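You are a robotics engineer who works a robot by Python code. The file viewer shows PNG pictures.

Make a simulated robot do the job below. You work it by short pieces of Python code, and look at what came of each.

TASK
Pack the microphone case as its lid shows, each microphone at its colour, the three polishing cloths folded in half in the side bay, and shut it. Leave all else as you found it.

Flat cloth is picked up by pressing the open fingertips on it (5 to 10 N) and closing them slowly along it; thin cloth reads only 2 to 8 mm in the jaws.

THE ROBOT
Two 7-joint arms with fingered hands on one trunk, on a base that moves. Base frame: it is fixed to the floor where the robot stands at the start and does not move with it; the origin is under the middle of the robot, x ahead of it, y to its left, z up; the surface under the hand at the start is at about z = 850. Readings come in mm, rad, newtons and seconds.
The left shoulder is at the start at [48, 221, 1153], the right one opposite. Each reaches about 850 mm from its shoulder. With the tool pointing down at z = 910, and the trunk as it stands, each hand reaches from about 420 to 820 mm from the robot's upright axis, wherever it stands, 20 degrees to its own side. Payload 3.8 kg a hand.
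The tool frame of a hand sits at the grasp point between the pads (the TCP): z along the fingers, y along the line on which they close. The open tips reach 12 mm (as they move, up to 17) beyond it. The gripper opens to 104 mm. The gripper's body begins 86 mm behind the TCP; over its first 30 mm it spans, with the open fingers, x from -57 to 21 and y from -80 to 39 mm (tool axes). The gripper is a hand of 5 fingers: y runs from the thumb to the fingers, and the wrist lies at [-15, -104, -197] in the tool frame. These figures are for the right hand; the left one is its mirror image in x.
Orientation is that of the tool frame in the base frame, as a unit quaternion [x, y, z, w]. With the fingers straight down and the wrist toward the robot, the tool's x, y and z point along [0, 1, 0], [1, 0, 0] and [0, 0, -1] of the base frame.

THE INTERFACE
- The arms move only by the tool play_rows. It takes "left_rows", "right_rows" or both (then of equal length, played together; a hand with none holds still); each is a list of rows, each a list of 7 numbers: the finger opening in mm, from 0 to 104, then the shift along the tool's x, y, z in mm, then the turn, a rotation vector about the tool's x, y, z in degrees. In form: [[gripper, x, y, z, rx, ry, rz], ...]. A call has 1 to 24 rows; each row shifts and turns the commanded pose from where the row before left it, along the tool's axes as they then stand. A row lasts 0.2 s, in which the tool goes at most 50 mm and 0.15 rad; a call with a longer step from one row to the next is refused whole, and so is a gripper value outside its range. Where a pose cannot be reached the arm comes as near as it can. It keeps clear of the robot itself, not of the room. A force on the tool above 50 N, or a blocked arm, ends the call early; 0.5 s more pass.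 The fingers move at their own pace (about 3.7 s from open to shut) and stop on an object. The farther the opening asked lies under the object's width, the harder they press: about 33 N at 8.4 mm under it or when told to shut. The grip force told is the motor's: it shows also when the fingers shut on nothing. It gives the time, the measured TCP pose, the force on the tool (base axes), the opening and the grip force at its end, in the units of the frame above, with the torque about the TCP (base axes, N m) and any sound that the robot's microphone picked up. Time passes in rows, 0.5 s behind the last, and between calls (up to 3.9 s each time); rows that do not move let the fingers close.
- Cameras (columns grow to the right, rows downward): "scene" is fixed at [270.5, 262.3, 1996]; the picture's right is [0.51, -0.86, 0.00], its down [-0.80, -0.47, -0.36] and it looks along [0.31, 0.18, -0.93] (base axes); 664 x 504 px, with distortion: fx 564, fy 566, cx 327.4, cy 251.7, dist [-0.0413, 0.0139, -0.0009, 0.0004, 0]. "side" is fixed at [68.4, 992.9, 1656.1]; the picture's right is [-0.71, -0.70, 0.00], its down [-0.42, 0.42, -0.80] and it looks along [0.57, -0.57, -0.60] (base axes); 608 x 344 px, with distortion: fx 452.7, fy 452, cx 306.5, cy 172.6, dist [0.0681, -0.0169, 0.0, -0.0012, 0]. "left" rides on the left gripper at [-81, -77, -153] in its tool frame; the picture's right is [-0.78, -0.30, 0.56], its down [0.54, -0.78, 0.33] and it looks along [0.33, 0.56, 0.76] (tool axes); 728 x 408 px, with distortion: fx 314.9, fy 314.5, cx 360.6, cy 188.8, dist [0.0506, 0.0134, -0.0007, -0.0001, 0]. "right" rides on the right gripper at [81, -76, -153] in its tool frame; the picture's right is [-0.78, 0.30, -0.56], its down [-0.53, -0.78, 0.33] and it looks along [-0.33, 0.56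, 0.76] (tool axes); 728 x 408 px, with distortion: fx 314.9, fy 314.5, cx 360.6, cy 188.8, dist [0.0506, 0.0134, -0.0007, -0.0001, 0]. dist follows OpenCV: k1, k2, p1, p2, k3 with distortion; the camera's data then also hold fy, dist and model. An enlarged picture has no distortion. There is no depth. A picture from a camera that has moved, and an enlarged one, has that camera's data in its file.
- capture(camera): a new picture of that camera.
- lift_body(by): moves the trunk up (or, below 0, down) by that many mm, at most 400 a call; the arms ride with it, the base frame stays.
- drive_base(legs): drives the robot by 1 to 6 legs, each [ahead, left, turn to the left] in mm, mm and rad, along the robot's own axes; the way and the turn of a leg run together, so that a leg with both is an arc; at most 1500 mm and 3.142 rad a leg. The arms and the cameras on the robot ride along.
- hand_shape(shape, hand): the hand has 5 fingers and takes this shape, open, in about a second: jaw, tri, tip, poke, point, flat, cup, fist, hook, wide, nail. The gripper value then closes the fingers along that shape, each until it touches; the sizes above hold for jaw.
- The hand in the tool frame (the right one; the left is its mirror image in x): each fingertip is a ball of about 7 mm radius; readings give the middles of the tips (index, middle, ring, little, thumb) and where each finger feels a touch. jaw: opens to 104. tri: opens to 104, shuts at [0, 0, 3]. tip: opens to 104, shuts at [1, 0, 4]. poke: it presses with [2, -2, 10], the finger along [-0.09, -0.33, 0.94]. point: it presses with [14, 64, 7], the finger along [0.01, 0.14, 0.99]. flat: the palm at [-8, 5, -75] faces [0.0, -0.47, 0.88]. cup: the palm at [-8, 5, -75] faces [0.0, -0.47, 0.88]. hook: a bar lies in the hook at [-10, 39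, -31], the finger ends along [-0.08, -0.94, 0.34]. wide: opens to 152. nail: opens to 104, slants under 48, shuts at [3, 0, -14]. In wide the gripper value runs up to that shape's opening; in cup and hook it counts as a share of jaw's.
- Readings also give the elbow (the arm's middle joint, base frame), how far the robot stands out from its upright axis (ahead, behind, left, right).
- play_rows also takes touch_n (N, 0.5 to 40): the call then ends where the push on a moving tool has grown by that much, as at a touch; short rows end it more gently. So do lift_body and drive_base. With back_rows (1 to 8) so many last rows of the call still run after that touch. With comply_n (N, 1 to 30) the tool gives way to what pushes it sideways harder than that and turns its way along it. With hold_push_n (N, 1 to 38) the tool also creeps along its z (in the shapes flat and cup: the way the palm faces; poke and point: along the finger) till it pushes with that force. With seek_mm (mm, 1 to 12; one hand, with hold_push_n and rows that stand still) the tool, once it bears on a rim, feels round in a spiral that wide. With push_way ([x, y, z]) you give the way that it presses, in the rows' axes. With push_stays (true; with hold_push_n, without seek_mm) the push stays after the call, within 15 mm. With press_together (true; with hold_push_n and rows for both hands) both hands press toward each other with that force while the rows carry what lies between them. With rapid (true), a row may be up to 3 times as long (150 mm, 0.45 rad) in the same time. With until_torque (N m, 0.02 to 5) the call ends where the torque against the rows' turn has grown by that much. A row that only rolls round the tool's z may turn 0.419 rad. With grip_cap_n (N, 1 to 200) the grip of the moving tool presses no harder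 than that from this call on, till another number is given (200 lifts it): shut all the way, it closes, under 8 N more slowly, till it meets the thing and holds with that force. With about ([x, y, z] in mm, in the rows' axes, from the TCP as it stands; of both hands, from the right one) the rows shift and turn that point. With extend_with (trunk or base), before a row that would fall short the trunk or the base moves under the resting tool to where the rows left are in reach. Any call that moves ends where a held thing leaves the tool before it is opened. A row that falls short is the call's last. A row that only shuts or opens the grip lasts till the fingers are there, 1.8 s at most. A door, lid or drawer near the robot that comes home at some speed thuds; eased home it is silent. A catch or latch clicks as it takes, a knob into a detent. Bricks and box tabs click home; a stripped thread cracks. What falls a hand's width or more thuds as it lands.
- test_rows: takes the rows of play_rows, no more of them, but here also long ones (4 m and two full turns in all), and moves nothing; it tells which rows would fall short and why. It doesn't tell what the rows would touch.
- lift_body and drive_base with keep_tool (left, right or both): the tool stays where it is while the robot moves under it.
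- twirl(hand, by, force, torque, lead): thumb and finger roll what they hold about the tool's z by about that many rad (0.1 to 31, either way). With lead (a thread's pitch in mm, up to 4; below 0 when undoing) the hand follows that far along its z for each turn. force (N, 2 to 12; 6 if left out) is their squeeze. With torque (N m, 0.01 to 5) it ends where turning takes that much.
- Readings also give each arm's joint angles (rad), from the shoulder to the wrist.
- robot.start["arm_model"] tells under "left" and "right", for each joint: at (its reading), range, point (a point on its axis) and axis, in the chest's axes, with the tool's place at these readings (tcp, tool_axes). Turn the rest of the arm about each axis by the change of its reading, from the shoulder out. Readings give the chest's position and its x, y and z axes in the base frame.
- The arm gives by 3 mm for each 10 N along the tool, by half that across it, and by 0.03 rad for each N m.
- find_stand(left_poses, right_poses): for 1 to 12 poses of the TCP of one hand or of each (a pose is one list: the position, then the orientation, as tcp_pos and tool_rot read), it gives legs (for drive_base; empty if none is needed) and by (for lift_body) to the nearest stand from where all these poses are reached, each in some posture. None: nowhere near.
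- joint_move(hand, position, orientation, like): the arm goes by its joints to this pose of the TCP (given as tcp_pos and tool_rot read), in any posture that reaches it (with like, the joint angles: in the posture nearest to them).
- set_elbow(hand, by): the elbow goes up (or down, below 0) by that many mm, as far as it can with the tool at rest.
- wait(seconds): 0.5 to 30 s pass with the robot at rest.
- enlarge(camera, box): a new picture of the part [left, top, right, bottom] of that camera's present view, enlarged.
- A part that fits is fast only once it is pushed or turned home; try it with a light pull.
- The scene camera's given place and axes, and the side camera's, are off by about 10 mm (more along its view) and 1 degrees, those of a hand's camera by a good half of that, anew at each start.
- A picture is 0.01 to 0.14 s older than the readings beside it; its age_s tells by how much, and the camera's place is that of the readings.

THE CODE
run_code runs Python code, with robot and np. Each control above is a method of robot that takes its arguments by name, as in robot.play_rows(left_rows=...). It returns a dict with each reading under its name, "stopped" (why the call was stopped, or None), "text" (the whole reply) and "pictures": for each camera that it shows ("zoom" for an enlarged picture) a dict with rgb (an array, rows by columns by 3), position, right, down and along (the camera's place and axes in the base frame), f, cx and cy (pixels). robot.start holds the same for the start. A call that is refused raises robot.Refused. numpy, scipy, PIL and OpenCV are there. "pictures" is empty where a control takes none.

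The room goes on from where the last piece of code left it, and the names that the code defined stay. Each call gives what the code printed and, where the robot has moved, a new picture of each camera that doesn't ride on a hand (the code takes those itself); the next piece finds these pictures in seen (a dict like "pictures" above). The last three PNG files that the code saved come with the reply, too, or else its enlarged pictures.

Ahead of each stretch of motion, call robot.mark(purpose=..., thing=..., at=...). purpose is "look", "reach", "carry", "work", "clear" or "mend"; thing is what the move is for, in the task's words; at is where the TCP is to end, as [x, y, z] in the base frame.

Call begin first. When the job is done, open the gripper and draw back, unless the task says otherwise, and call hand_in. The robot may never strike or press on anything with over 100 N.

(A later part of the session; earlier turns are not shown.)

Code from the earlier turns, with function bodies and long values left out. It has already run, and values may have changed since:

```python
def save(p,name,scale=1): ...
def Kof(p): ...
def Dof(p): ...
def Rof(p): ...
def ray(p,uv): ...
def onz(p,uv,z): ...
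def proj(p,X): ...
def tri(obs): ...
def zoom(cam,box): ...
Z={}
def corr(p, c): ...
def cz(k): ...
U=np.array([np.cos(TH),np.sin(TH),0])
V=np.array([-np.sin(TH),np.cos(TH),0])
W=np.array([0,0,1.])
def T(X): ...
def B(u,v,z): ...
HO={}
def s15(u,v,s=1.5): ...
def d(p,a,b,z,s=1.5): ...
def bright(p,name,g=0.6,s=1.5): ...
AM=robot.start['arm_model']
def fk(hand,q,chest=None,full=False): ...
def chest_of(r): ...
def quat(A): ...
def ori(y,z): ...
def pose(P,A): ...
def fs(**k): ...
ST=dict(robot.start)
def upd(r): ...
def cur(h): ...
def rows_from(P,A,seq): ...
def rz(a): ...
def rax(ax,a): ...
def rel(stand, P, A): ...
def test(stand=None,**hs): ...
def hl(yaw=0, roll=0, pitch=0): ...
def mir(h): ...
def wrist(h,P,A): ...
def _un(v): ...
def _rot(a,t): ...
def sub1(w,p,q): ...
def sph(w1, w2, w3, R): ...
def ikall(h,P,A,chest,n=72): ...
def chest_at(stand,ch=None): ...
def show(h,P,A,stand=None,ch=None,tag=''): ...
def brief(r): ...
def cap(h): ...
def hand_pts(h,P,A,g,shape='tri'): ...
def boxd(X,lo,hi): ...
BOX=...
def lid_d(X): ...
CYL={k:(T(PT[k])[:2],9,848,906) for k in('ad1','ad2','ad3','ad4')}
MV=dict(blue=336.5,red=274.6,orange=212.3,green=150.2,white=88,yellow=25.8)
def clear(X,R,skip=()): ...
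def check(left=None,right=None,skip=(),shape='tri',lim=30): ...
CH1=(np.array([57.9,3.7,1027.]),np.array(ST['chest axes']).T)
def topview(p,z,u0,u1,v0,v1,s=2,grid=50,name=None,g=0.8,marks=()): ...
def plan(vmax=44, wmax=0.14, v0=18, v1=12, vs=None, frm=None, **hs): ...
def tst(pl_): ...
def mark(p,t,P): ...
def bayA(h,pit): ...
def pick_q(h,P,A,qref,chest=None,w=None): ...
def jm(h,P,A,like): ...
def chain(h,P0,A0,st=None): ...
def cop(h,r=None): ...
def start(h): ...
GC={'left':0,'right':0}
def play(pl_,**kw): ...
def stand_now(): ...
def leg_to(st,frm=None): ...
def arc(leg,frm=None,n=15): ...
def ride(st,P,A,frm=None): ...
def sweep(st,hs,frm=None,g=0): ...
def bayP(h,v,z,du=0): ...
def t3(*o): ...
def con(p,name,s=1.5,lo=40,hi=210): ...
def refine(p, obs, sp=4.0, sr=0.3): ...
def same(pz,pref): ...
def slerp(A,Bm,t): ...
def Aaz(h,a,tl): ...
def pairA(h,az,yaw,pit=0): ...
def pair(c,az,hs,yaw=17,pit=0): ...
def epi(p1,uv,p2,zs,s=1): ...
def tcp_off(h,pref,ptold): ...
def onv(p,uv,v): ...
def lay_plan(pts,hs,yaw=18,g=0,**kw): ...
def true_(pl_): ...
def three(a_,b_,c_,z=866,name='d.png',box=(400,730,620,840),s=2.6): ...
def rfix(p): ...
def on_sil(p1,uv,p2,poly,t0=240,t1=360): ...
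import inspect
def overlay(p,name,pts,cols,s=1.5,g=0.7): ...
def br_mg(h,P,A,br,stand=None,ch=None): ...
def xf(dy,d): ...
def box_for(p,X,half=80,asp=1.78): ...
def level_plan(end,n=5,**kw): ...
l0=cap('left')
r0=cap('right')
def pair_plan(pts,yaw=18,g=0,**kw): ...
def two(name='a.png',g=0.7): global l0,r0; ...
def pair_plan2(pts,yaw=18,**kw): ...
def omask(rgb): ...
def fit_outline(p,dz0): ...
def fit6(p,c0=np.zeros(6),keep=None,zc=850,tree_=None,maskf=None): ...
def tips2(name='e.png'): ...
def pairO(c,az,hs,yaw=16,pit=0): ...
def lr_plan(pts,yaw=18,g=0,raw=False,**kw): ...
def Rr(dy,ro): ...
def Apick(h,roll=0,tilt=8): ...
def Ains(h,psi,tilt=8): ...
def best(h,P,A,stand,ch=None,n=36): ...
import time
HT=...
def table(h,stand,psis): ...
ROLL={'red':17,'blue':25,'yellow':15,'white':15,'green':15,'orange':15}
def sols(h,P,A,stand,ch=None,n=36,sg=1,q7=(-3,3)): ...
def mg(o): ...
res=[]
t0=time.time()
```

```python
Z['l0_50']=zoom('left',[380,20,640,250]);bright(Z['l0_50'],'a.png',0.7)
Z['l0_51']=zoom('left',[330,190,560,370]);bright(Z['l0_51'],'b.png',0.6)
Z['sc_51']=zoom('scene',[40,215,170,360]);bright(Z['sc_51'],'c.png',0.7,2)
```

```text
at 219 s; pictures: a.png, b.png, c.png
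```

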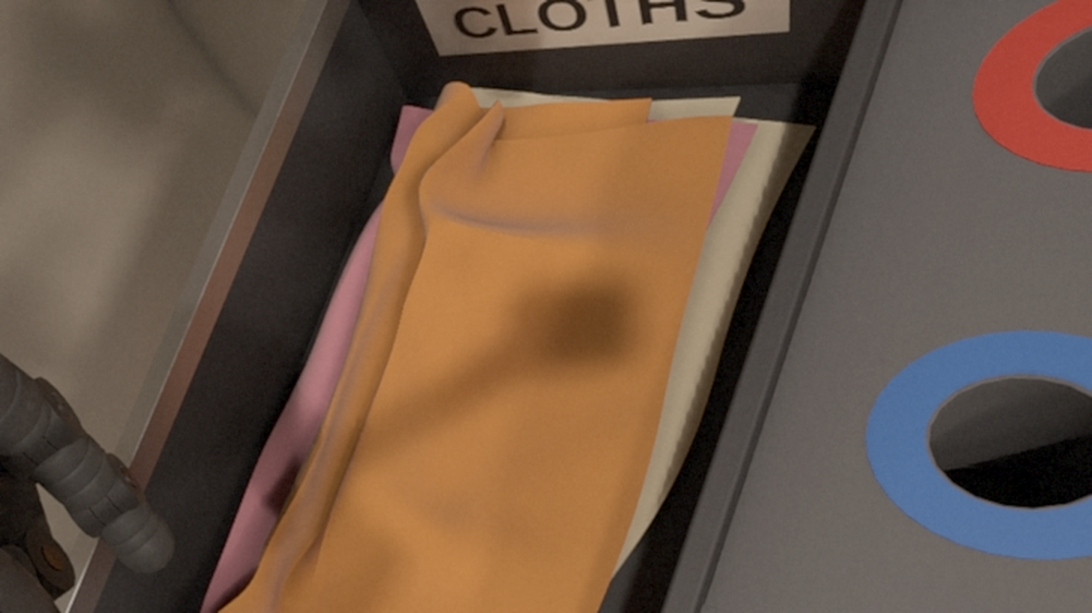

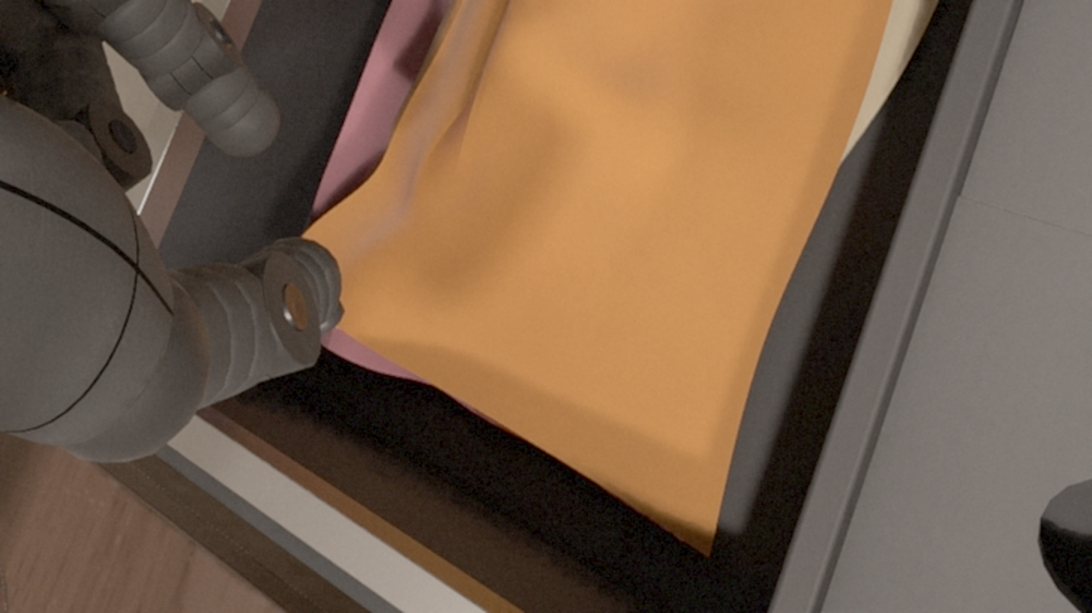

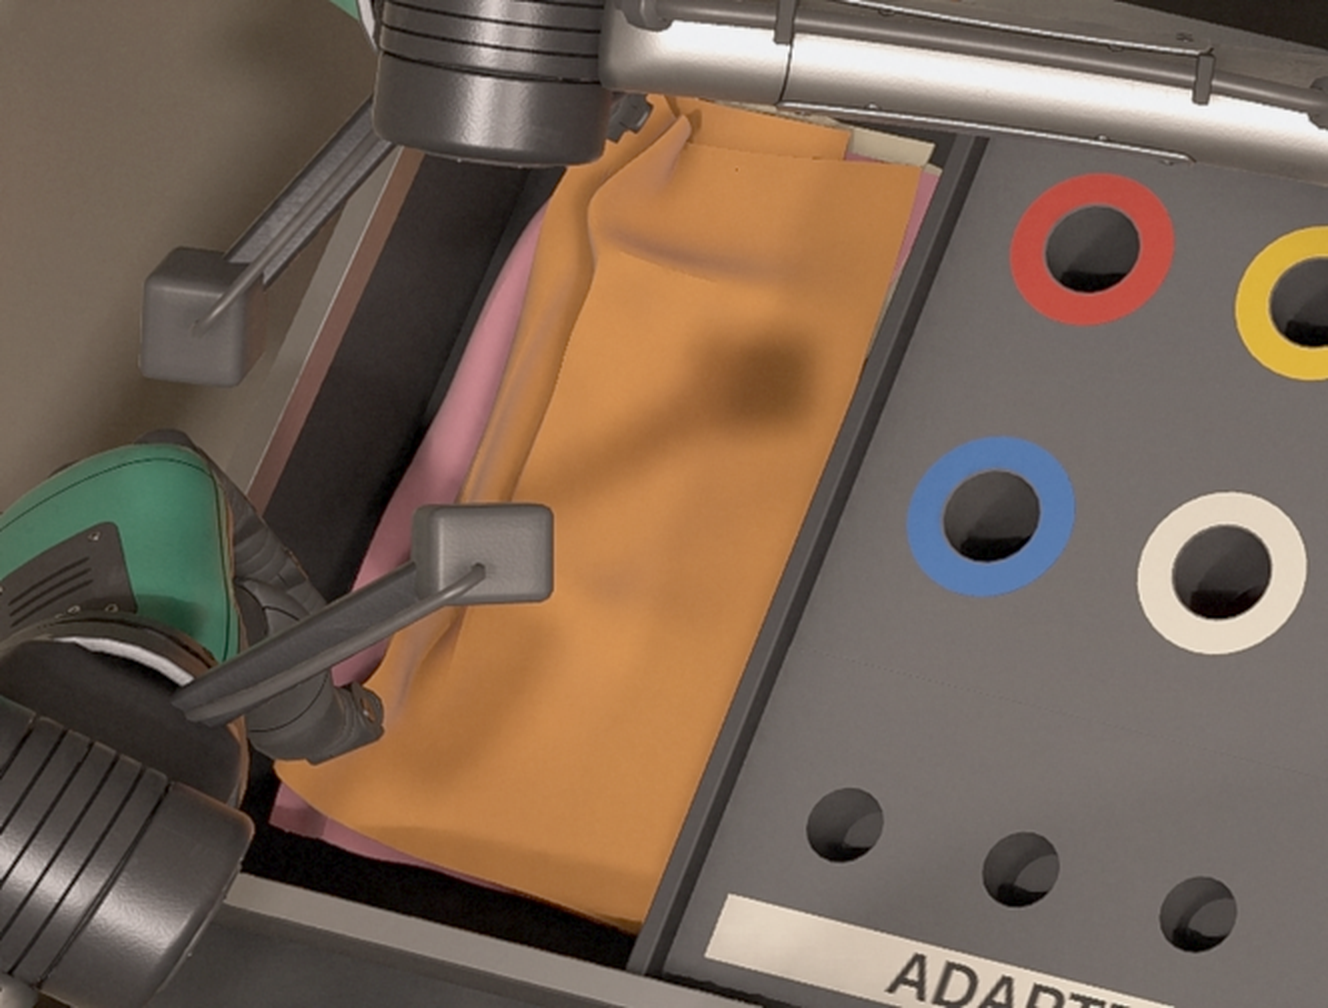

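```python
L,R_c,S=cz('l0_50'),cz('r0_50'),cz('sc_51')
for nm,a,b in(('peak',(500,103),(653,190)),('roll',(462,84),(678,128)),('topcorner',(731,116),(636,398)),('botcorner',(651,99),(655,324)),('pinkcorner',(756,124),(628,421)),('pinkfold',(403,106),(662,76)),('cream top',(740,97),(654,396)),('cream bot',(814,126),(624,469))):
    print(nm,end=' ');t3((L,s15(*a)),(R_c,s15(*b)))
```

```text
peak [677.4 755.9 884. ] [0.1, 0.1]
roll [698.6 783.4 866.9] [1.0, 1.0]
topcorner [685.5 688.  863.8] [0.3, 0.3]
botcorner [689.  712.  868.8] [0.3, 0.3]
pinkcorner [683.9 680.7 861.7] [0.3, 0.3]
pinkfold [686.5 801.6 871.9] [0.1, 0.1]
cream top [694.1 687.9 861.6] [0.1, 0.1]
cream bot [684.4 665.7 859.6] [0.3, 0.3]
at 219 s; pictures: none, as the robot has not moved
```

```python
MST=(122,255,15)
now=stand_now();print(now,BOX.keys(),CYL.keys())
def flipsim(h,Ps,As,Pe,Ae,stand,qs_ref,shape='jaw',g=40):
    ch=chest_at(stand,CH1)
    qs=pick_q(h,Ps,As,qs_ref,ch)[1];o=sols(h,Pe,Ae,stand,n=72);qe=max(o,key=lambda x:x[0])[1]
    tr=[fk(h,qs+(qe-qs)*t,ch,True) for t in np.linspace(0,1,25)]
    dev=max(np.linalg.norm(np.cross(x[0]-Ps,(Pe-Ps)/np.linalg.norm(Pe-Ps))) for x in tr)
    print(np.round(qs,1),np.round(qe,2),'dev',round(dev),'mid',T(tr[12][0]).round(),'minz',min(x[0][2] for x in tr).round(),check(**{h:[(g,x[0],x[1]) for x in tr]},lim=90,shape=shape));return qe
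qr=np.array(ST['right_joint angles'])
Ae=Apick('right',17);Pe=B(762,MV['red'],873)-Ae[:,2]*85
print(T(Pe))
for Ps,az in((B(600,240,1010),20),(B(600,240,1100),20),(B(570,260,1060),40),(B(560,300,1060),0)):
    qe=flipsim('right',Ps,hl(az),Pe,Ae,MST,qr)
    print('  now-frame',T(ride(now,Ps,hl(az),MST)[0]))
```

```text
(np.float64(147.10453816043562), np.float64(257.9938659205), np.float64(55.819724391352906)) dict_keys(['wall', 'table', 'foam', 'rimR', 'rimL', 'rimN', 'rimF', 'div', 'floor', 'side', 'm_blue', 'mh_blue', 'm_red', 'mh_red', 'm_orange', 'mh_orange', 'm_green', 'mh_green', 'm_white', 'mh_white', 'm_yellow', 'mh_yellow', 'tray']) dict_keys(['ad1', 'ad2', 'ad3', 'ad4'])
[773.8 250.  953.5]
[ 2.2  1.  -1.3  2.2  1.5 -1.7  1.1] [ 2.5  0.2 -2.4  0.9 -0.9  1.8 -1. ] dev 298 mid [ 781.  483. 1141.] minz 935.0 {'r:lid': (-20, 13), 'r:wall': (-5, 24), 'r:rimF': (5, 20), 'r:foam': (14, 20), 'r:rimR': (5, 20), 'r:ad4': (10, 21), 'r:m_blue': (15, 22), 'r:mh_blue': (11, 22), 'r:table': (55, 22), 'r:m_red': (23, 23), 'r:mh_red': (12, 23), 'r:tray': (50, 22), 'r:m_orange': (41, 24), 'r:mh_orange': (35, 24), 'r:mh_green': (58, 24), 'r:m_green': (73, 24)}
  now-frame [ 518.6  559.1 1010. ]
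[ 2.4  0.9 -1.2  2.   1.6 -1.8  1. ] [ 2.5  0.2 -2.4  0.9 -0.9  1.8 -1. ] dev 325 mid [ 801.  479. 1224.] minz 945.0 {'r:lid': (-20, 12), 'r:wall': (-5, 24), 'r:rimR': (32, 20), 'r:rimF': (32, 20), 'r:foam': (42, 21), 'r:ad4': (21, 21), 'r:m_blue': (28, 22), 'r:mh_blue': (22, 22), 'r:table': (67, 22), 'r:m_red': (29, 23), 'r:mh_red': (18, 23), 'r:tray': (62, 22), 'r:m_orange': (41, 24), 'r:mh_orange': (35, 24), 'r:mh_green': (58, 24), 'r:m_green': (73, 24)}
  now-frame [ 518.6  559.1 1100. ]
[ 2.3  1.  -1.2  2.1  1.7 -1.6  0.8] [ 2.5  0.2 -2.4  0.9 -0.9  1.8 -1. ] dev 315 mid [ 773.  488. 1193.] minz 942.0 {'r:lid': (-16, 11), 'r:wall': (-5, 24), 'r:foam': (28, 20), 'r:rimR': (16, 20), 'r:rimF': (16, 20), 'r:ad4': (12, 21), 'r:table': (61, 22), 'r:m_blue': (21, 22), 'r:mh_blue': (18, 22), 'r:mh_red': (15, 23), 'r:m_red': (25, 23), 'r:tray': (56, 22), 'r:m_orange': (41, 24), 'r:mh_orange': (35, 24), 'r:mh_green': (58, 24), 'r:m_green': (73, 24)}
  now-frame [ 482.9  554.6 1060. ]
[ 2.5  0.6 -1.3  2.1  1.6 -1.9  1.6] [ 2.5  0.2 -2.4  0.9 -0.9  1.8 -1. ] dev 323 mid [ 760.  538. 1176.] minz 945.0 {'r:lid': (-19, 20), 'r:wall': (-5, 24), 'r:foam': (34, 21), 'r:rimR': (25, 20), 'r:rimF': (23, 20), 'r:ad4': (16, 21), 'r:m_blue': (26, 22), 'r:mh_blue': (20, 22), 'r:table': (66, 22), 'r:m_red': (29, 23), 'r:mh_red': (18, 23), 'r:tray': (61, 22), 'r:m_orange': (41, 24), 'r:mh_orange': (35, 24), 'r:mh_green': (58, 24), 'r:m_green': (73, 24)}
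  now-frame [ 449.2  578.4 1060. ]
at 219 s; pictures: none, as the robot has not moved
```

```python
TILT=9
def Apick(h,roll=0,tilt=None):
    s=1 if h=='left' else -1;tilt=TILT if tilt is None else tilt
    return rax(U,-s*roll)@rax(V,tilt)@ori(s*V,-W)
def Ains(h,psi,tilt=None): return rz(psi)@rax(V,-90)@Apick(h,0,tilt)
for Ps,az,Pe in((B(590,90,1030),25,B(620,130,1020)),(B(600,120,1030),35,B(620,150,1020)),(B(590,60,1030),25,B(600,170,1020))):
    Ae=Apick('right',17,-15)
    qe=flipsim('right',Ps,hl(az),Pe,Ae,MST,qr)
    Pn,An=ride(now,Ps,hl(az),MST);print('  now-frame',T(Pn));show('right',Pn,An)
for c in('red','blue','orange'):
    o=sols('right',B(*HT[c],977),Ains('right',60),MST,n=72);b_=max(o,key=lambda x:x[0]);print(c,np.round(b_[1],2),T(b_[2]).round())
PARK=B(470,745,1005);APK=hl(0)
for st in(now,MST): show('left',PARK,APK,st,CH1)
show('left',PARK,hl(25),now,CH1);show('left',PARK,hl(25),MST,CH1)
```

```text
Traceback (most recent call last):
  File "code141", line 8, in <module>
    qe=flipsim('right',Ps,hl(az),Pe,Ae,MST,qr)
  File "code140", line 5, in flipsim
    qs=pick_q(h,Ps,As,qs_ref,ch)[1];o=sols(h,Pe,Ae,stand,n=72);qe=max(o,key=lambda x:x[0])[1]
                                                                  ~~~^^^^^^^^^^^^^^^^^^^^^
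ValueError: max() iterable argument is empty
at 219 s; pictures: none, as the robot has not moved
```

```python
for Pe in(B(620,150,1020),B(660,150,1000),B(600,220,1020),B(680,200,980)):
    print(T(Pe),[(ro,tl,round(mg(sols('right',Pe,Apick('right',ro,tl),MST)),2)) for ro,tl in((17,9),(17,-15),(17,-40),(35,-15),(35,9),(40,-40))])
for c in('red','blue','orange'):
    o=sols('right',B(*HT[c],977),Ains('right',60),MST,n=72);b_=max(o,key=lambda x:x[0]);print(c,np.round(b_[1],2),T(b_[2]).round())
PARK=B(470,745,1005)
for az in(0,25,45):
    for st in(now,MST): show('left',PARK,hl(az),st,CH1,str(az))
```

```text
[ 620.  150. 1020.] [(17, 9, 0.01), (17, -15, 0.04), (17, -40, -1), (35, -15, 0.16), (35, 9, 0.05), (40, -40, 0.13)]
[ 660.  150. 1000.] [(17, 9, 0.08), (17, -15, 0.11), (17, -40, 0.08), (35, -15, 0.24), (35, 9, 0.15), (40, -40, 0.2)]
[ 600.  220. 1020.] [(17, 9, 0.08), (17, -15, 0.11), (17, -40, 0.11), (35, -15, 0.22), (35, 9, 0.13), (40, -40, 0.17)]
[680. 200. 980.] [(17, 9, 0.14), (17, -15, 0.22), (17, -40, 0.17), (35, -15, 0.33), (35, 9, 0.26), (40, -40, 0.28)]
red [ 2.4 -0.1 -2.   1.7 -2.6  1.4  0.4] [ 504.  195. 1142.]
blue [ 2.3 -0.2 -1.9  1.8 -2.6  1.6  0.4] [ 500.  212. 1132.]
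orange [ 2.8  0.  -2.1  2.3 -2.5  1.5  0.8] [ 455.  134. 1235.]
0 left d=496 | br1 n=27 mg=0.77 q=[ 2.2  0.5 -1.5  1.5  1.8 -1.2  0. ] E=[  53.  742. 1100.] | br-1 n=9 mg=0.17 q=[ 2.8  0.4 -2.3  1.5 -0.5  0.8  2.8] E=[  50.  668. 1223.]
0 left d=385 | br1 n=22 mg=0.51 q=[ 1.2  1.8 -0.4  2.   1.8 -1.3  0.1] E=[  67.  772. 1064.] | br-1 n=13 mg=0.13 q=[ 0.7  2.4 -0.3  2.  -0.6  0.8  2.9] E=[  48.  675. 1222.]
25 left d=473 | br1 n=26 mg=0.71 q=[ 2.3  0.5 -1.5  1.6  1.5 -1.3  0.6] E=[  53.  737. 1114.] | br-1 n=26 mg=0.47 q=[ 2.3  0.5 -1.5  1.6 -1.6  1.3 -2.5] E=[  53.  737. 1114.]
25 left d=357 | br1 n=19 mg=0.40 q=[ 1.   1.8 -0.2  2.1  1.6 -1.4  0.7] E=[  70.  771. 1076.] | br-1 n=19 mg=0.40 q=[ 1.   1.8 -0.2  2.1 -1.5  1.4 -2.5] E=[  70.  771. 1076.]
45 left d=469 | br1 n=22 mg=0.60 q=[ 2.4  0.5 -1.6  1.6  1.5 -1.4  1. ] E=[  64.  724. 1142.] | br-1 n=22 mg=0.60 q=[ 2.4  0.5 -1.6  1.6 -1.7  1.4 -2.1] E=[  64.  724. 1142.]
45 left d=349 | br1 n=17 mg=0.37 q=[ 0.6  1.8  0.2  2.1  1.5 -1.6  1.1] E=[  89.  772. 1092.] | br-1 n=17 mg=0.37 q=[ 0.6  1.8  0.2  2.1 -1.7  1.6 -2.1] E=[  89.  772. 1092.]
at 219 s; pictures: none, as the robot has not moved
```

```python
for Ps,az,Pe,ro,tl in((B(590,90,1030),25,B(600,200,1020),35,-15),(B(600,140,1030),35,B(640,170,1010),35,-15),(B(590,60,1030),25,B(660,150,1000),35,-15),(B(590,60,1030),25,B(660,150,1000),45,-30),(B(600,160,1030),35,B(640,200,1020),50,-30)):
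    qe=flipsim('right',Ps,hl(az),Pe,Apick('right',ro,tl),MST,qr)
    Pn,An=ride(now,Ps,hl(az),MST);print('  now-frame',T(Pn));show('right',Pn,An)
```

```text
[ 2.1  1.5 -1.   2.3  1.7 -1.6  0.6] [ 2.7  1.  -1.8  2.1 -1.2  1.8 -0.1] dev 300 mid [ 596.  300. 1311.] minz 1020.0 {}
  now-frame [ 609.1  439.  1030. ]
 right d=318 | br1 n=17 mg=0.25 q=[ 0.9  2.2 -0.1  2.3 -1.   1.1 -2.7] E=[ 537.   16. 1169.] | br-1 n=17 mg=0.25 q=[ 0.9  2.3 -0.1  2.3  2.2 -1.   0.4] E=[ 521.   17. 1185.]
[ 2.2  1.4 -1.1  2.2  1.7 -1.6  0.5] [ 2.7  1.1 -1.9  2.  -1.2  1.8 -0.2] dev 317 mid [ 627.  310. 1297.] minz 1010.0 {}
  now-frame [ 584.   483.4 1030. ]
 right d=332 | br1 n=20 mg=0.30 q=[ 0.5  1.9  0.4  2.2 -1.2  1.2 -2.7] E=[ 606.   65. 1132.] | br-1 n=22 mg=0.30 q=[ 0.7  2.2  0.1  2.2  2.2 -1.   0.3] E=[ 545.   52. 1199.]
[ 2.3  1.6 -1.2  2.3  1.8 -1.6  0.5] [ 2.7  1.1 -1.9  2.  -1.3  1.8 -0.3] dev 321 mid [ 664.  240. 1308.] minz 1000.0 {'r:m_green': (81, 24), 'r:m_white': (87, 24)}
  now-frame [ 628.7  416.3 1030. ]
 right d=322 | br1 n=17 mg=0.26 q=[ 1.2  1.9 -0.2  2.2 -1.2  1.3 -2.7] E=[ 577.   11. 1102.] | br-1 n=18 mg=0.26 q=[ 1.   2.3 -0.2  2.2  2.2 -1.1  0.3] E=[ 516.    2. 1170.]
[ 2.3  1.6 -1.2  2.3  1.8 -1.6  0.5] [ 2.6  1.3 -1.7  2.2 -1.5  1.7 -0.1] dev 308 mid [ 643.  226. 1300.] minz 1000.0 {'r:m_orange': (89, 23), 'r:m_green': (78, 24), 'r:m_white': (86, 24)}
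  now-frame [ 628.7  416.3 1030. ]
 right d=322 | br1 n=17 mg=0.26 q=[ 1.2  1.9 -0.2  2.2 -1.2  1.3 -2.7] E=[ 577.   11. 1102.] | br-1 n=18 mg=0.26 q=[ 1.   2.3 -0.2  2.2  2.2 -1.1  0.3] E=[ 516.    2. 1170.]
[ 2.3  1.3 -1.3  2.2  1.7 -1.5  0.6] [ 2.5  1.2 -1.6  2.2 -1.4  1.6  0.1] dev 292 mid [ 602.  315. 1285.] minz 1020.0 {}
  now-frame [ 570.9  498.6 1030. ]
 right d=333 | br1 n=21 mg=0.30 q=[ 1.7  1.2 -0.7  2.2 -1.5  1.7 -2.5] E=[ 668.  160. 1022.] | br-1 n=22 mg=0.30 q=[ 1.7  1.2 -0.7  2.2  1.6 -1.7  0.6] E=[ 668.  160. 1022.]
at 219 s; pictures: none, as the robot has not moved
```

```python
def cam_at(h,P,A,ref=None):
    ref=ref or (l0 if h=='left' else r0);q=dict(ref);s=mir(h)
    q['position']=P+A@(np.array([81,-76,-153])*s)
    al=np.array([-0.33,0.56,0.76])*s;dn=np.array([-0.53,-0.78,0.33])*s
    al=al/np.linalg.norm(al);dn=dn-al*(al@dn);dn/=np.linalg.norm(dn);q['along']=A@al;q['down']=A@dn;q['right']=np.cross(q['down'],q['along']);return q
for az in(10,20,30):
    q=cam_at('left',PARK,hl(az));print(az,{c:proj(q,HO[c]+W*5).round().tolist() for c in('red','yellow','green','blue','white','orange','h1','h4')})
Ps,As=B(600,160,1030),hl(35);Pn,An=ride(now,Ps,As,MST)
pl=plan(vmax=40,v0=14,v1=10,left=[(18,B(470,740,995),hl(40)),(18,PARK,hl(22))],right=[(18,B(625,640,1020),slerp(cur('right')[1],An,0.6)),(18,Pn,An)])
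ok=tst(pl);print(check(**true_(pl),lim=60))
lg=sweep(MST,{'right':(Pn,An)})
```

```text
10 {'red': [510.0, 17.0], 'yellow': [610.0, -47.0], 'green': [761.0, -147.0], 'blue': [554.0, 85.0], 'white': [683.0, 20.0], 'orange': [908.0, -92.0], 'h1': [613.0, 200.0], 'h4': [1397.0, -15.0]}
20 {'red': [565.0, 12.0], 'yellow': [702.0, -55.0], 'green': [958.0, -185.0], 'blue': [598.0, 98.0], 'white': [772.0, 42.0], 'orange': [1161.0, -86.0], 'h1': [635.0, 236.0], 'h4': [2049.0, 123.0]}
30 {'red': [629.0, 13.0], 'yellow': [826.0, -55.0], 'green': [1326.0, -238.0], 'blue': [644.0, 121.0], 'white': [880.0, 82.0], 'orange': [1629.0, -44.0], 'h1': [651.0, 278.0], 'h4': [3378.0, 562.0]}
8 rows: every row is in reach
{'l:rimN': (57, 0), 'self': (0, 2)}
leg [-22.7  12.4  -0.7]
{'r:lid': (80, 4)}
base max v 594.0 to leg 270.0
at 219 s; pictures: scene, side
```

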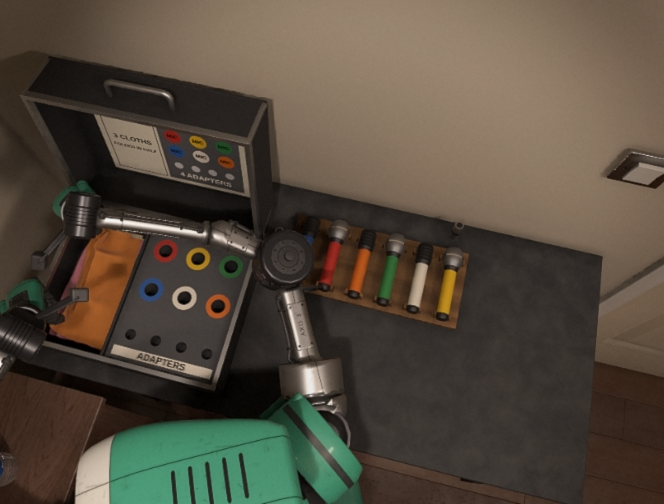

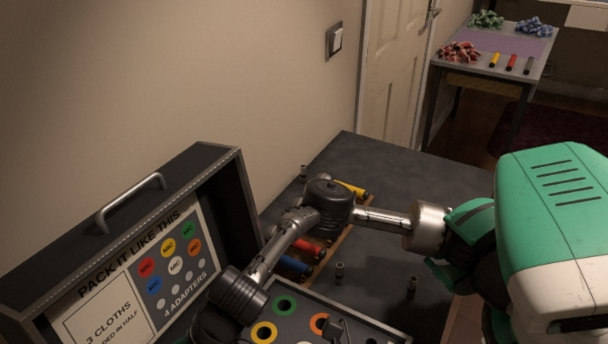

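```python
for PK in(B(480,735,1005),B(520,720,1005)):
  for az in(-20,-35,-50):
    for pit in(0,15):
        A_=hl(az,0,-pit) ;q=cam_at('left',PK,A_)
        uv=np.array([proj(q,HO[c]+W*5) for c in('red','yellow','green','blue','white','orange')]).round()
        print(T(PK),az,pit,T(A_[:,2]),uv.tolist(),[round(mg(sols('left',PK,A_,st,sg=-1)),2) for st in(now,MST)])
```

```text
[ 480.  735. 1005.] -20 0 [ 0.  0. -1.] [[389.0, 69.0], [432.0, 14.0], [479.0, -47.0], [445.0, 97.0], [498.0, 32.0], [560.0, -43.0]] [0.72, 0.63]
[ 480.  735. 1005.] -20 15 [ 0.2 -0.1 -1. ] [[419.0, 111.0], [462.0, 65.0], [507.0, 16.0], [469.0, 132.0], [523.0, 76.0], [583.0, 14.0]] [0.86, 0.52]
[ 480.  735. 1005.] -35 0 [ 0.  0. -1.] [[348.0, 97.0], [375.0, 45.0], [403.0, -8.0], [404.0, 109.0], [436.0, 48.0], [470.0, -16.0]] [0.59, 0.46]
[ 480.  735. 1005.] -35 15 [ 0.2 -0.1 -1. ] [[379.0, 136.0], [409.0, 93.0], [438.0, 50.0], [429.0, 144.0], [464.0, 91.0], [498.0, 40.0]] [0.69, 0.58]
[ 480.  735. 1005.] -50 0 [ 0.  0. -1.] [[313.0, 130.0], [330.0, 80.0], [346.0, 33.0], [369.0, 128.0], [386.0, 71.0], [402.0, 16.0]] [0.48, 0.36]
[ 480.  735. 1005.] -50 15 [ 0.2 -0.2 -1. ] [[345.0, 165.0], [366.0, 123.0], [384.0, 85.0], [396.0, 161.0], [416.0, 112.0], [435.0, 69.0]] [0.52, 0.46]
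[ 520.  720. 1005.] -20 0 [ 0.  0. -1.] [[403.0, 93.0], [449.0, 35.0], [501.0, -30.0], [467.0, 128.0], [526.0, 59.0], [595.0, -21.0]] [0.72, 0.58]
[ 520.  720. 1005.] -20 15 [ 0.2 -0.1 -1. ] [[430.0, 130.0], [477.0, 81.0], [527.0, 27.0], [488.0, 159.0], [549.0, 96.0], [618.0, 27.0]] [0.87, 0.56]
[ 520.  720. 1005.] -35 0 [ 0.  0. -1.] [[365.0, 115.0], [395.0, 58.0], [425.0, 1.0], [431.0, 130.0], [466.0, 63.0], [502.0, -6.0]] [0.6, 0.51]
[ 520.  720. 1005.] -35 15 [ 0.2 -0.1 -1. ] [[393.0, 150.0], [425.0, 102.0], [457.0, 56.0], [453.0, 162.0], [490.0, 103.0], [528.0, 46.0]] [0.72, 0.71]
[ 520.  720. 1005.] -50 0 [ 0.  0. -1.] [[334.0, 141.0], [351.0, 87.0], [367.0, 36.0], [398.0, 140.0], [415.0, 78.0], [432.0, 19.0]] [0.46, 0.41]
[ 520.  720. 1005.] -50 15 [ 0.2 -0.2 -1. ] [[362.0, 173.0], [383.0, 127.0], [402.0, 86.0], [421.0, 171.0], [442.0, 117.0], [461.0, 69.0]] [0.53, 0.54]
at 219 s; pictures: none, as the robot has not moved
```

```python
PARK=B(478,742,1005);APK=hl(-22,0,-15)
Pr,Ar=cur('right');Pl,Al=cur('left')
pl=plan(vmax=40,v0=14,v1=10,left=[(18,B(468,740,992),slerp(Al,APK,0.35)),(18,B(472,741,1000),slerp(Al,APK,0.7)),(18,PARK,APK)],right=[(22,B(648,700,1012),slerp(Ar,An,0.35)),(30,B(615,605,1028),slerp(Ar,An,0.8)),(40,Pn,An)])
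ok=tst(pl);c=check(**true_(pl),lim=60);print(c)
if ok and min(v[0] for v in c.values())>12:
    mark('reach','red microphone',B(762,MV['red'],873));r=play(pl)
    r=robot.drive_base(legs=[lg],keep_tool='left');brief(r);print(stand_now(),r['text'][-300:]);two()
```

```text
11 rows: every row is in reach
{'l:rimN': (55, 0), 'r:rimF': (59, 0), 'self': (32, 0)}
t=222.3 stopped=None
 left: T=[ 478.8  741.5 1005.3] w=18.2 gf=0.0 F=[ 0.2 -0.1 -0.8] q=[1.983, 0.586, -1.265, 1.428, 2.037, -1.136, -0.518] E=[  43.8  749.5 1049.9]
 right: T=[ 570.9  498.8 1029.4] w=39.1 gf=0.0 F=[-0.  -0.4 -0.2] q=[2.229, 1.328, -1.199, 2.21, 1.721, -1.536, 0.595] E=[ 657.5  127.7 1058.1]
  err left [ 0.8 -0.5  0.3] 0.3
  err right [-0.1  0.2 -0.6] 0.3
["left joints allow a turn about the tool's z of: [1.222, -3.142]", "right joints allow a turn about the tool's z of: [1.745, -2.618]"]
t=228.8 stopped=None
 left: T=[ 482.8  738.9 1005.6] w=18.2 gf=0.0 F=[-0.  -0.1 -0.7] q=[1.904, 1.758, -1.129, 1.92, 2.122, -1.176, -0.447] E=[  54.5  766.  1026.1]
 right: T=[ 600.4  152.6 1029.7] w=39.1 gf=0.1 F=[-0.  -0.1 -0.1] q=[2.231, 1.328, -1.197, 2.21, 1.723, -1.538, 0.595] E=[ 420.9 -183.3 1057.9]
(np.float64(120.44443507950125), np.float64(251.92353613424015), np.float64(14.452171582907468)) .595]
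right_elbow: [454.9, -61.8, 1057.9]
trunk travel left (down, up): [-111.0, 346.0]
robot x, y, heading: [47.3, 275.2, 0.528]
stands out: [520.0, 380.0, 570.0, 570.0]
chest position: [95.6, 304.4, 1026.3]
chest axes: [[0.8214, 0.481, -0.3066], [-0.5053, 0.8629, -0.0001], [0.2645, 0.155, 0.9518]]
at 229 s; pictures: scene, side, a.png
```

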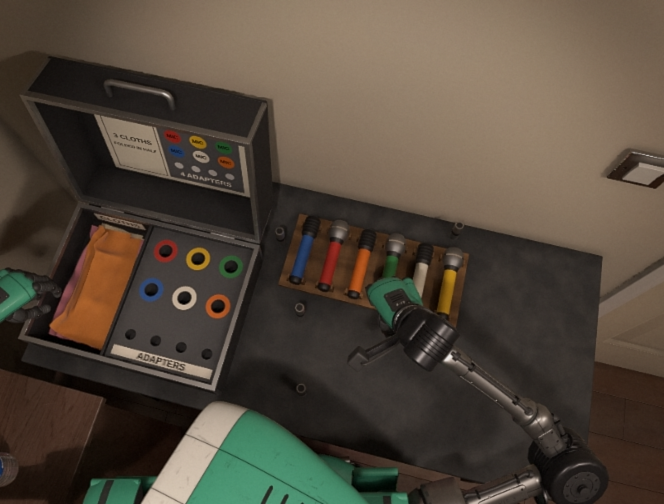

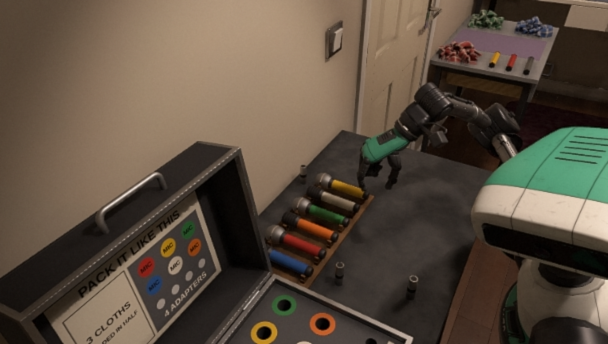

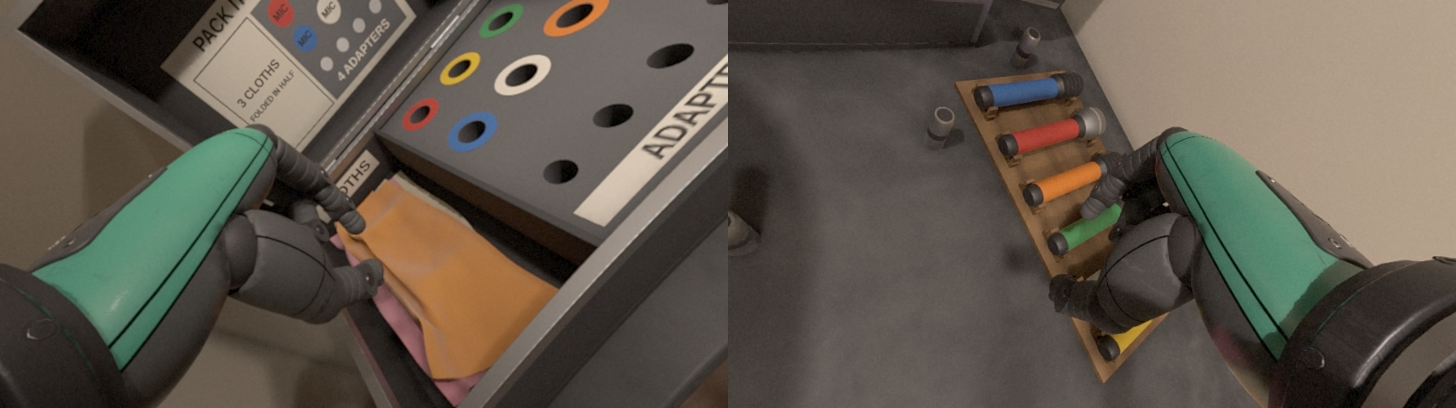

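```python
MST=stand_now()
Pe=B(640,200,1020);Ae=Apick('right',50,-30)
qe=max(sols('right',Pe,Ae,MST,n=72),key=lambda x:x[0])[1];qs=np.array(ST['right_joint angles']);print(np.round(qe,2))
mark('reach','red microphone',Pe)
r=robot.hand_shape(shape='jaw',hand='right');brief(r);GC['right']=104
r=jm('right',Pe,Ae,qe)
if r is None:
    qm=(qs+qe)/2;qm[5]=0.2;Pm,Am=fk('right',qm,chest_of(ST));print(T(Pm),np.round(qm,2))
else: print(r['text'][-400:])
```

```text
[ 2.5  1.2 -1.6  2.2 -1.4  1.6  0.1]
t=229.7 stopped=None
 left: T=[ 482.9  738.7 1005.3] w=18.2 gf=0.1 F=[ 0.   0.  -0.6] q=[1.904, 1.758, -1.129, 1.92, 2.122, -1.176, -0.447] E=[  54.5  766.  1026.1]
 right: T=[ 600.5  152.6 1029.7] w=96.1 gf=0.0 F=[ 0.1 -0.1 -0.1] q=[2.231, 1.328, -1.197, 2.208, 1.723, -1.538, 0.595] E=[ 420.9 -183.3 1057.9]
t=234.3 stopped=None
 left: T=[ 482.9  738.7 1005.5] w=18.2 gf=0.1 F=[ 0.1  0.1 -0.5] q=[1.906, 1.758, -1.126, 1.918, 2.124, -1.18, -0.445] E=[  55.6  765.8 1025. ]
 right: T=[ 640.2  200.5 1019.9] w=96.9 gf=0.0 F=[-0.3  0.4 -0.1] q=[2.494, 1.168, -1.566, 2.208, -1.398, 1.625, 0.105] E=[ 444.  -156.7 1094.1]
9, 56.9, -18.9], [-0.1, -58.9, 1.9]]
right_joint angles: [2.494, 1.168, -1.566, 2.208, -1.398, 1.625, 0.105]
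right_elbow: [469.9, -29.9, 1094.1]
trunk travel left (down, up): [-111.0, 346.0]
robot x, y, heading: [47.3, 275.2, 0.528]
stands out: [520.0, 380.0, 570.0, 540.0]
chest position: [95.8, 304.8, 1025.3]
chest axes: [[0.8209, 0.4807, -0.3082], [-0.5054, 0.8629, 0.0], [0.266, 0.1558, 0.9513]]
at 234 s; pictures: scene, side
```

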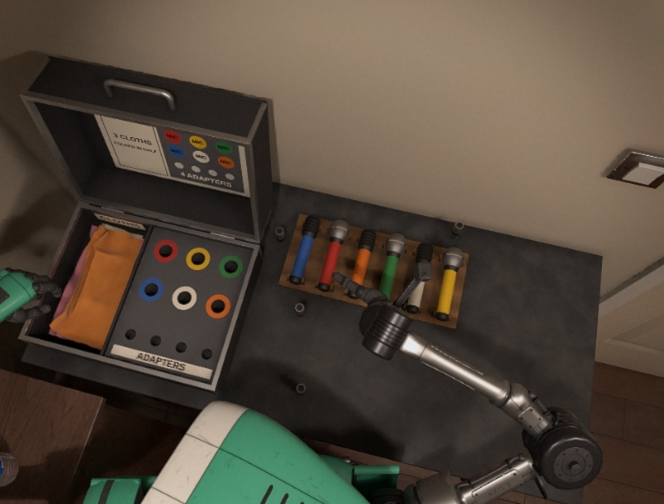

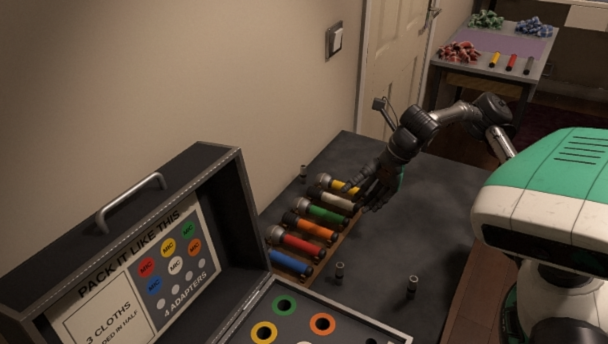

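```python
Z['sd_52']=zoom('side',[255,195,365,285]);bright(Z['sd_52'],'a.png',0.7,2)
Z['sc_52']=zoom('scene',[265,200,395,310]);topview(cz('sc_52'),875.5,640,860,170,400,s=4,grid=20,name='b.png')
print({k:BOX[k] for k in('m_red','mh_red','tray','wall')})
UG=762;ZG=873.5
def pickP(c): return B(UG,MV[c],ZG)
def mic_pts(P,A,ug=93,c='red'):
    a=A@Apick('right',0).T@U;return P+np.outer(np.linspace(-ug+12,160-ug-20,8),a)
c='red';A=Apick('right',ROLL[c]);P=pickP(c);up=rax(U,ROLL[c]*0.7)@W
print(T(up))
pl=plan(vmax=36,v0=12,v1=8,right=[(50,P+up*85+B(-35,0,0),slerp(cur('right')[1],A,0.8)),(44,P+up*42+B(-4,0,0),A)])
tst(pl);print(check(**pl,shape='jaw',lim=30))
print(check(right=[(g,P+up*d,A) for g,d in((44,30),(44,20),(44,10),(44,0),(25,0))],shape='jaw',lim=30,skip=('m_red',)))
```

```text
{'m_red': ([669, 262.1, 848], [775, 287.1, 888]), 'mh_red': ([780, 251.60000000000002, 848], [829, 297.6, 898.5]), 'tray': ([663, -9, 848], [832, 372, 853]), 'wall': ([903, -2000, 0], [1200, 2000, 2500])}
[-0.  -0.2  1. ]
9 rows: every row is in reach
{'r:m_orange': (10, 8), 'r:wall': (8, 8), 'r:m_red': (16, 8), 'r:mh_red': (11, 8), 'r:mh_orange': (11, 8)}
{'r:wall': (4, 0), 'r:table': (0, 3), 'r:m_blue': (11, 3), 'r:mh_blue': (14, 3), 'r:mh_red': (2, 4), 'r:m_orange': (-1, 3), 'r:mh_orange': (-5, 3), 'r:tray': (-5, 3)}
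at 238 s; pictures: scene, side, a.png, b.png
```

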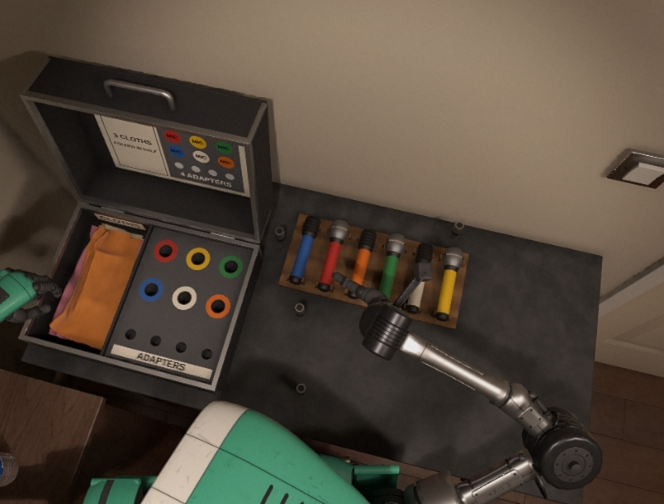

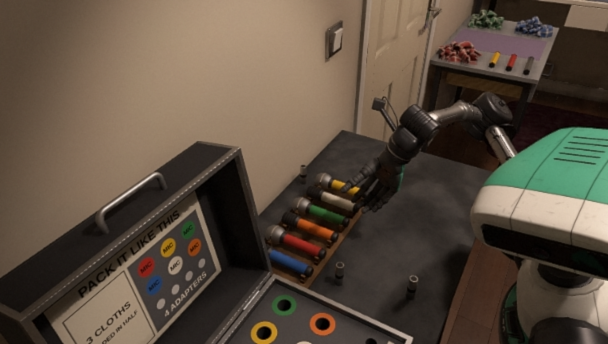

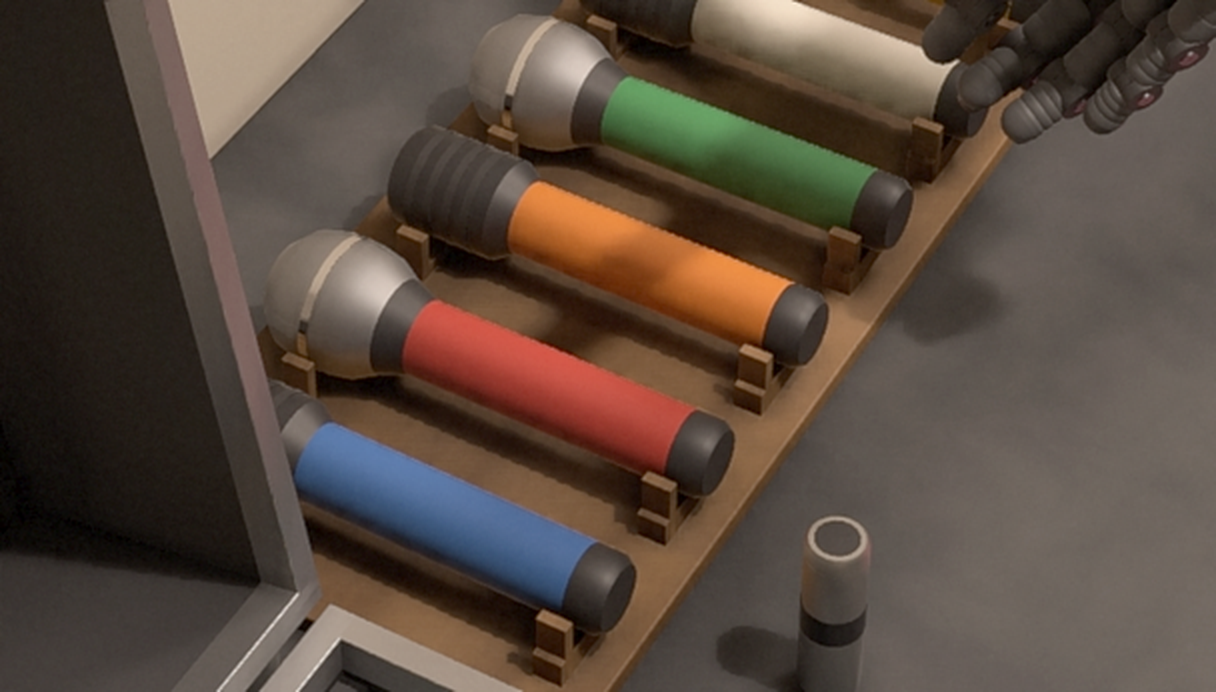

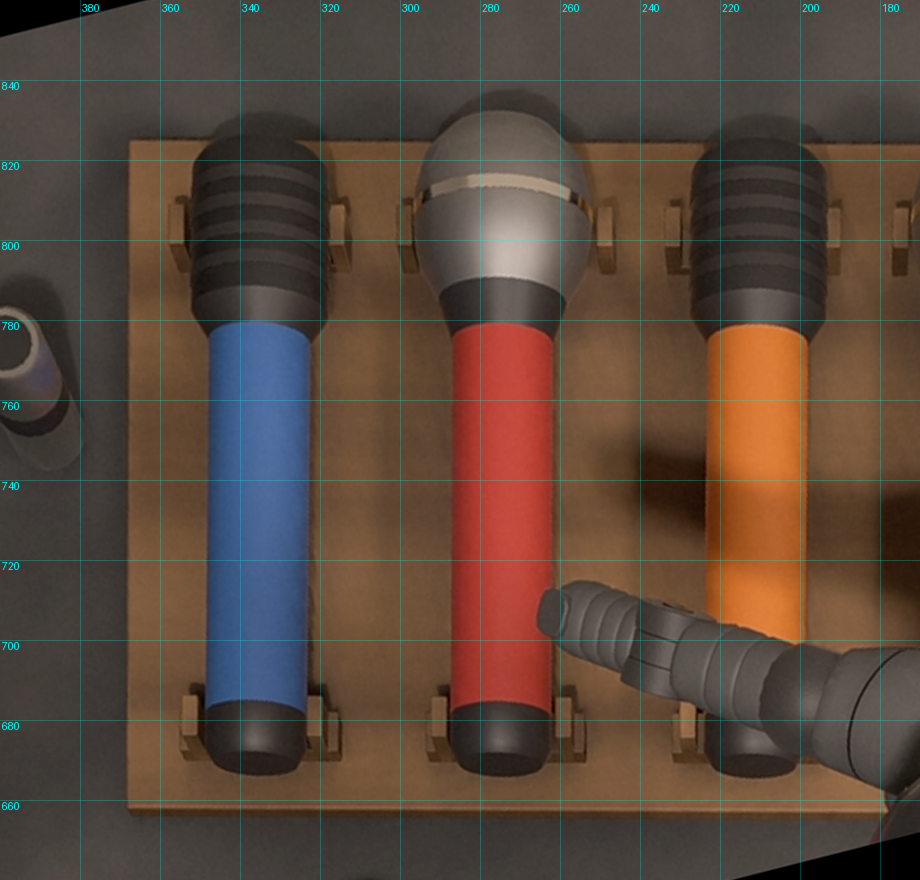

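```python
ROLL.update(red=12,yellow=12,white=12,green=12,orange=12,blue=26);ZG=875.5
c='red';A=Apick('right',ROLL[c]);P=pickP(c);up=rax(U,ROLL[c])@W
OFFR=B(-2,-2,7)  # told = true + OFFR (first guess)
pl=plan(vmax=30,wmax=0.11,v0=10,v1=8,right=[(42,P+OFFR+up*85+B(-40,0,0),slerp(cur('right')[1],A,0.8)),(42,P+OFFR+up*42+B(-6,0,0),A)])
pl['right']=[(42,P_,A_) for g,P_,A_ in pl['right']]
ok=tst(pl);print(check(**true_(pl),shape='jaw',lim=30))
if ok:
    mark('reach','red microphone',P+OFFR);r=play(pl,grip_cap_n=200);print(r['right_fingertips'])
    r0=cap('right');Z['r0_53']=r0;bright(r0,'a.png',0.7)
    Z['sd_53']=zoom('side',[245,150,385,290]);Z['sc_53']=zoom('scene',[265,170,435,320])
    P_,A_=cur('right');ft=[P_+A_@np.array(x)-OFFR for x in r['right_fingertips']]
    overlay(cz('sd_53'),'b.png',ft,['cyan']*5,s=2);overlay(cz('sc_53'),'c.png',ft,['cyan']*5,s=1.5)
```

```text
11 rows: every row is in reach
{'r:wall': (12, 10), 'r:m_red': (20, 10), 'r:mh_red': (16, 10), 'r:m_orange': (11, 10), 'r:mh_orange': (15, 10)}
t=243.0 stopped=None
 left: T=[ 482.8  739.  1005.5] w=18.2 gf=0.0 F=[ 0.1 -0.1 -0.8] q=[1.904, 1.758, -1.131, 1.92, 2.122, -1.175, -0.447] E=[  54.6  766.3 1027.1]
 right: T=[753.9 263.7 923.9] w=40.3 gf=0.0 F=[ 0.  -0.2  0.1] q=[2.321, 0.216, -2.042, 0.922, -1.211, 1.977, -0.827] E=[ 536.1   94.6 1127. ]
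  err right [-0.1 -0.2  0.3] 0.4
["right joints allow a turn about the tool's z of: [0.175, -2.269]"]
[[6.1, 27.5, 4.1], [-10.8, 28.4, 4.7], [-28.1, 28.6, 1.4], [-42.3, 31.3, -11.8], [0.3, -28.2, 2.5]]
at 243 s; pictures: scene, side, a.png, b.png, c.png
```

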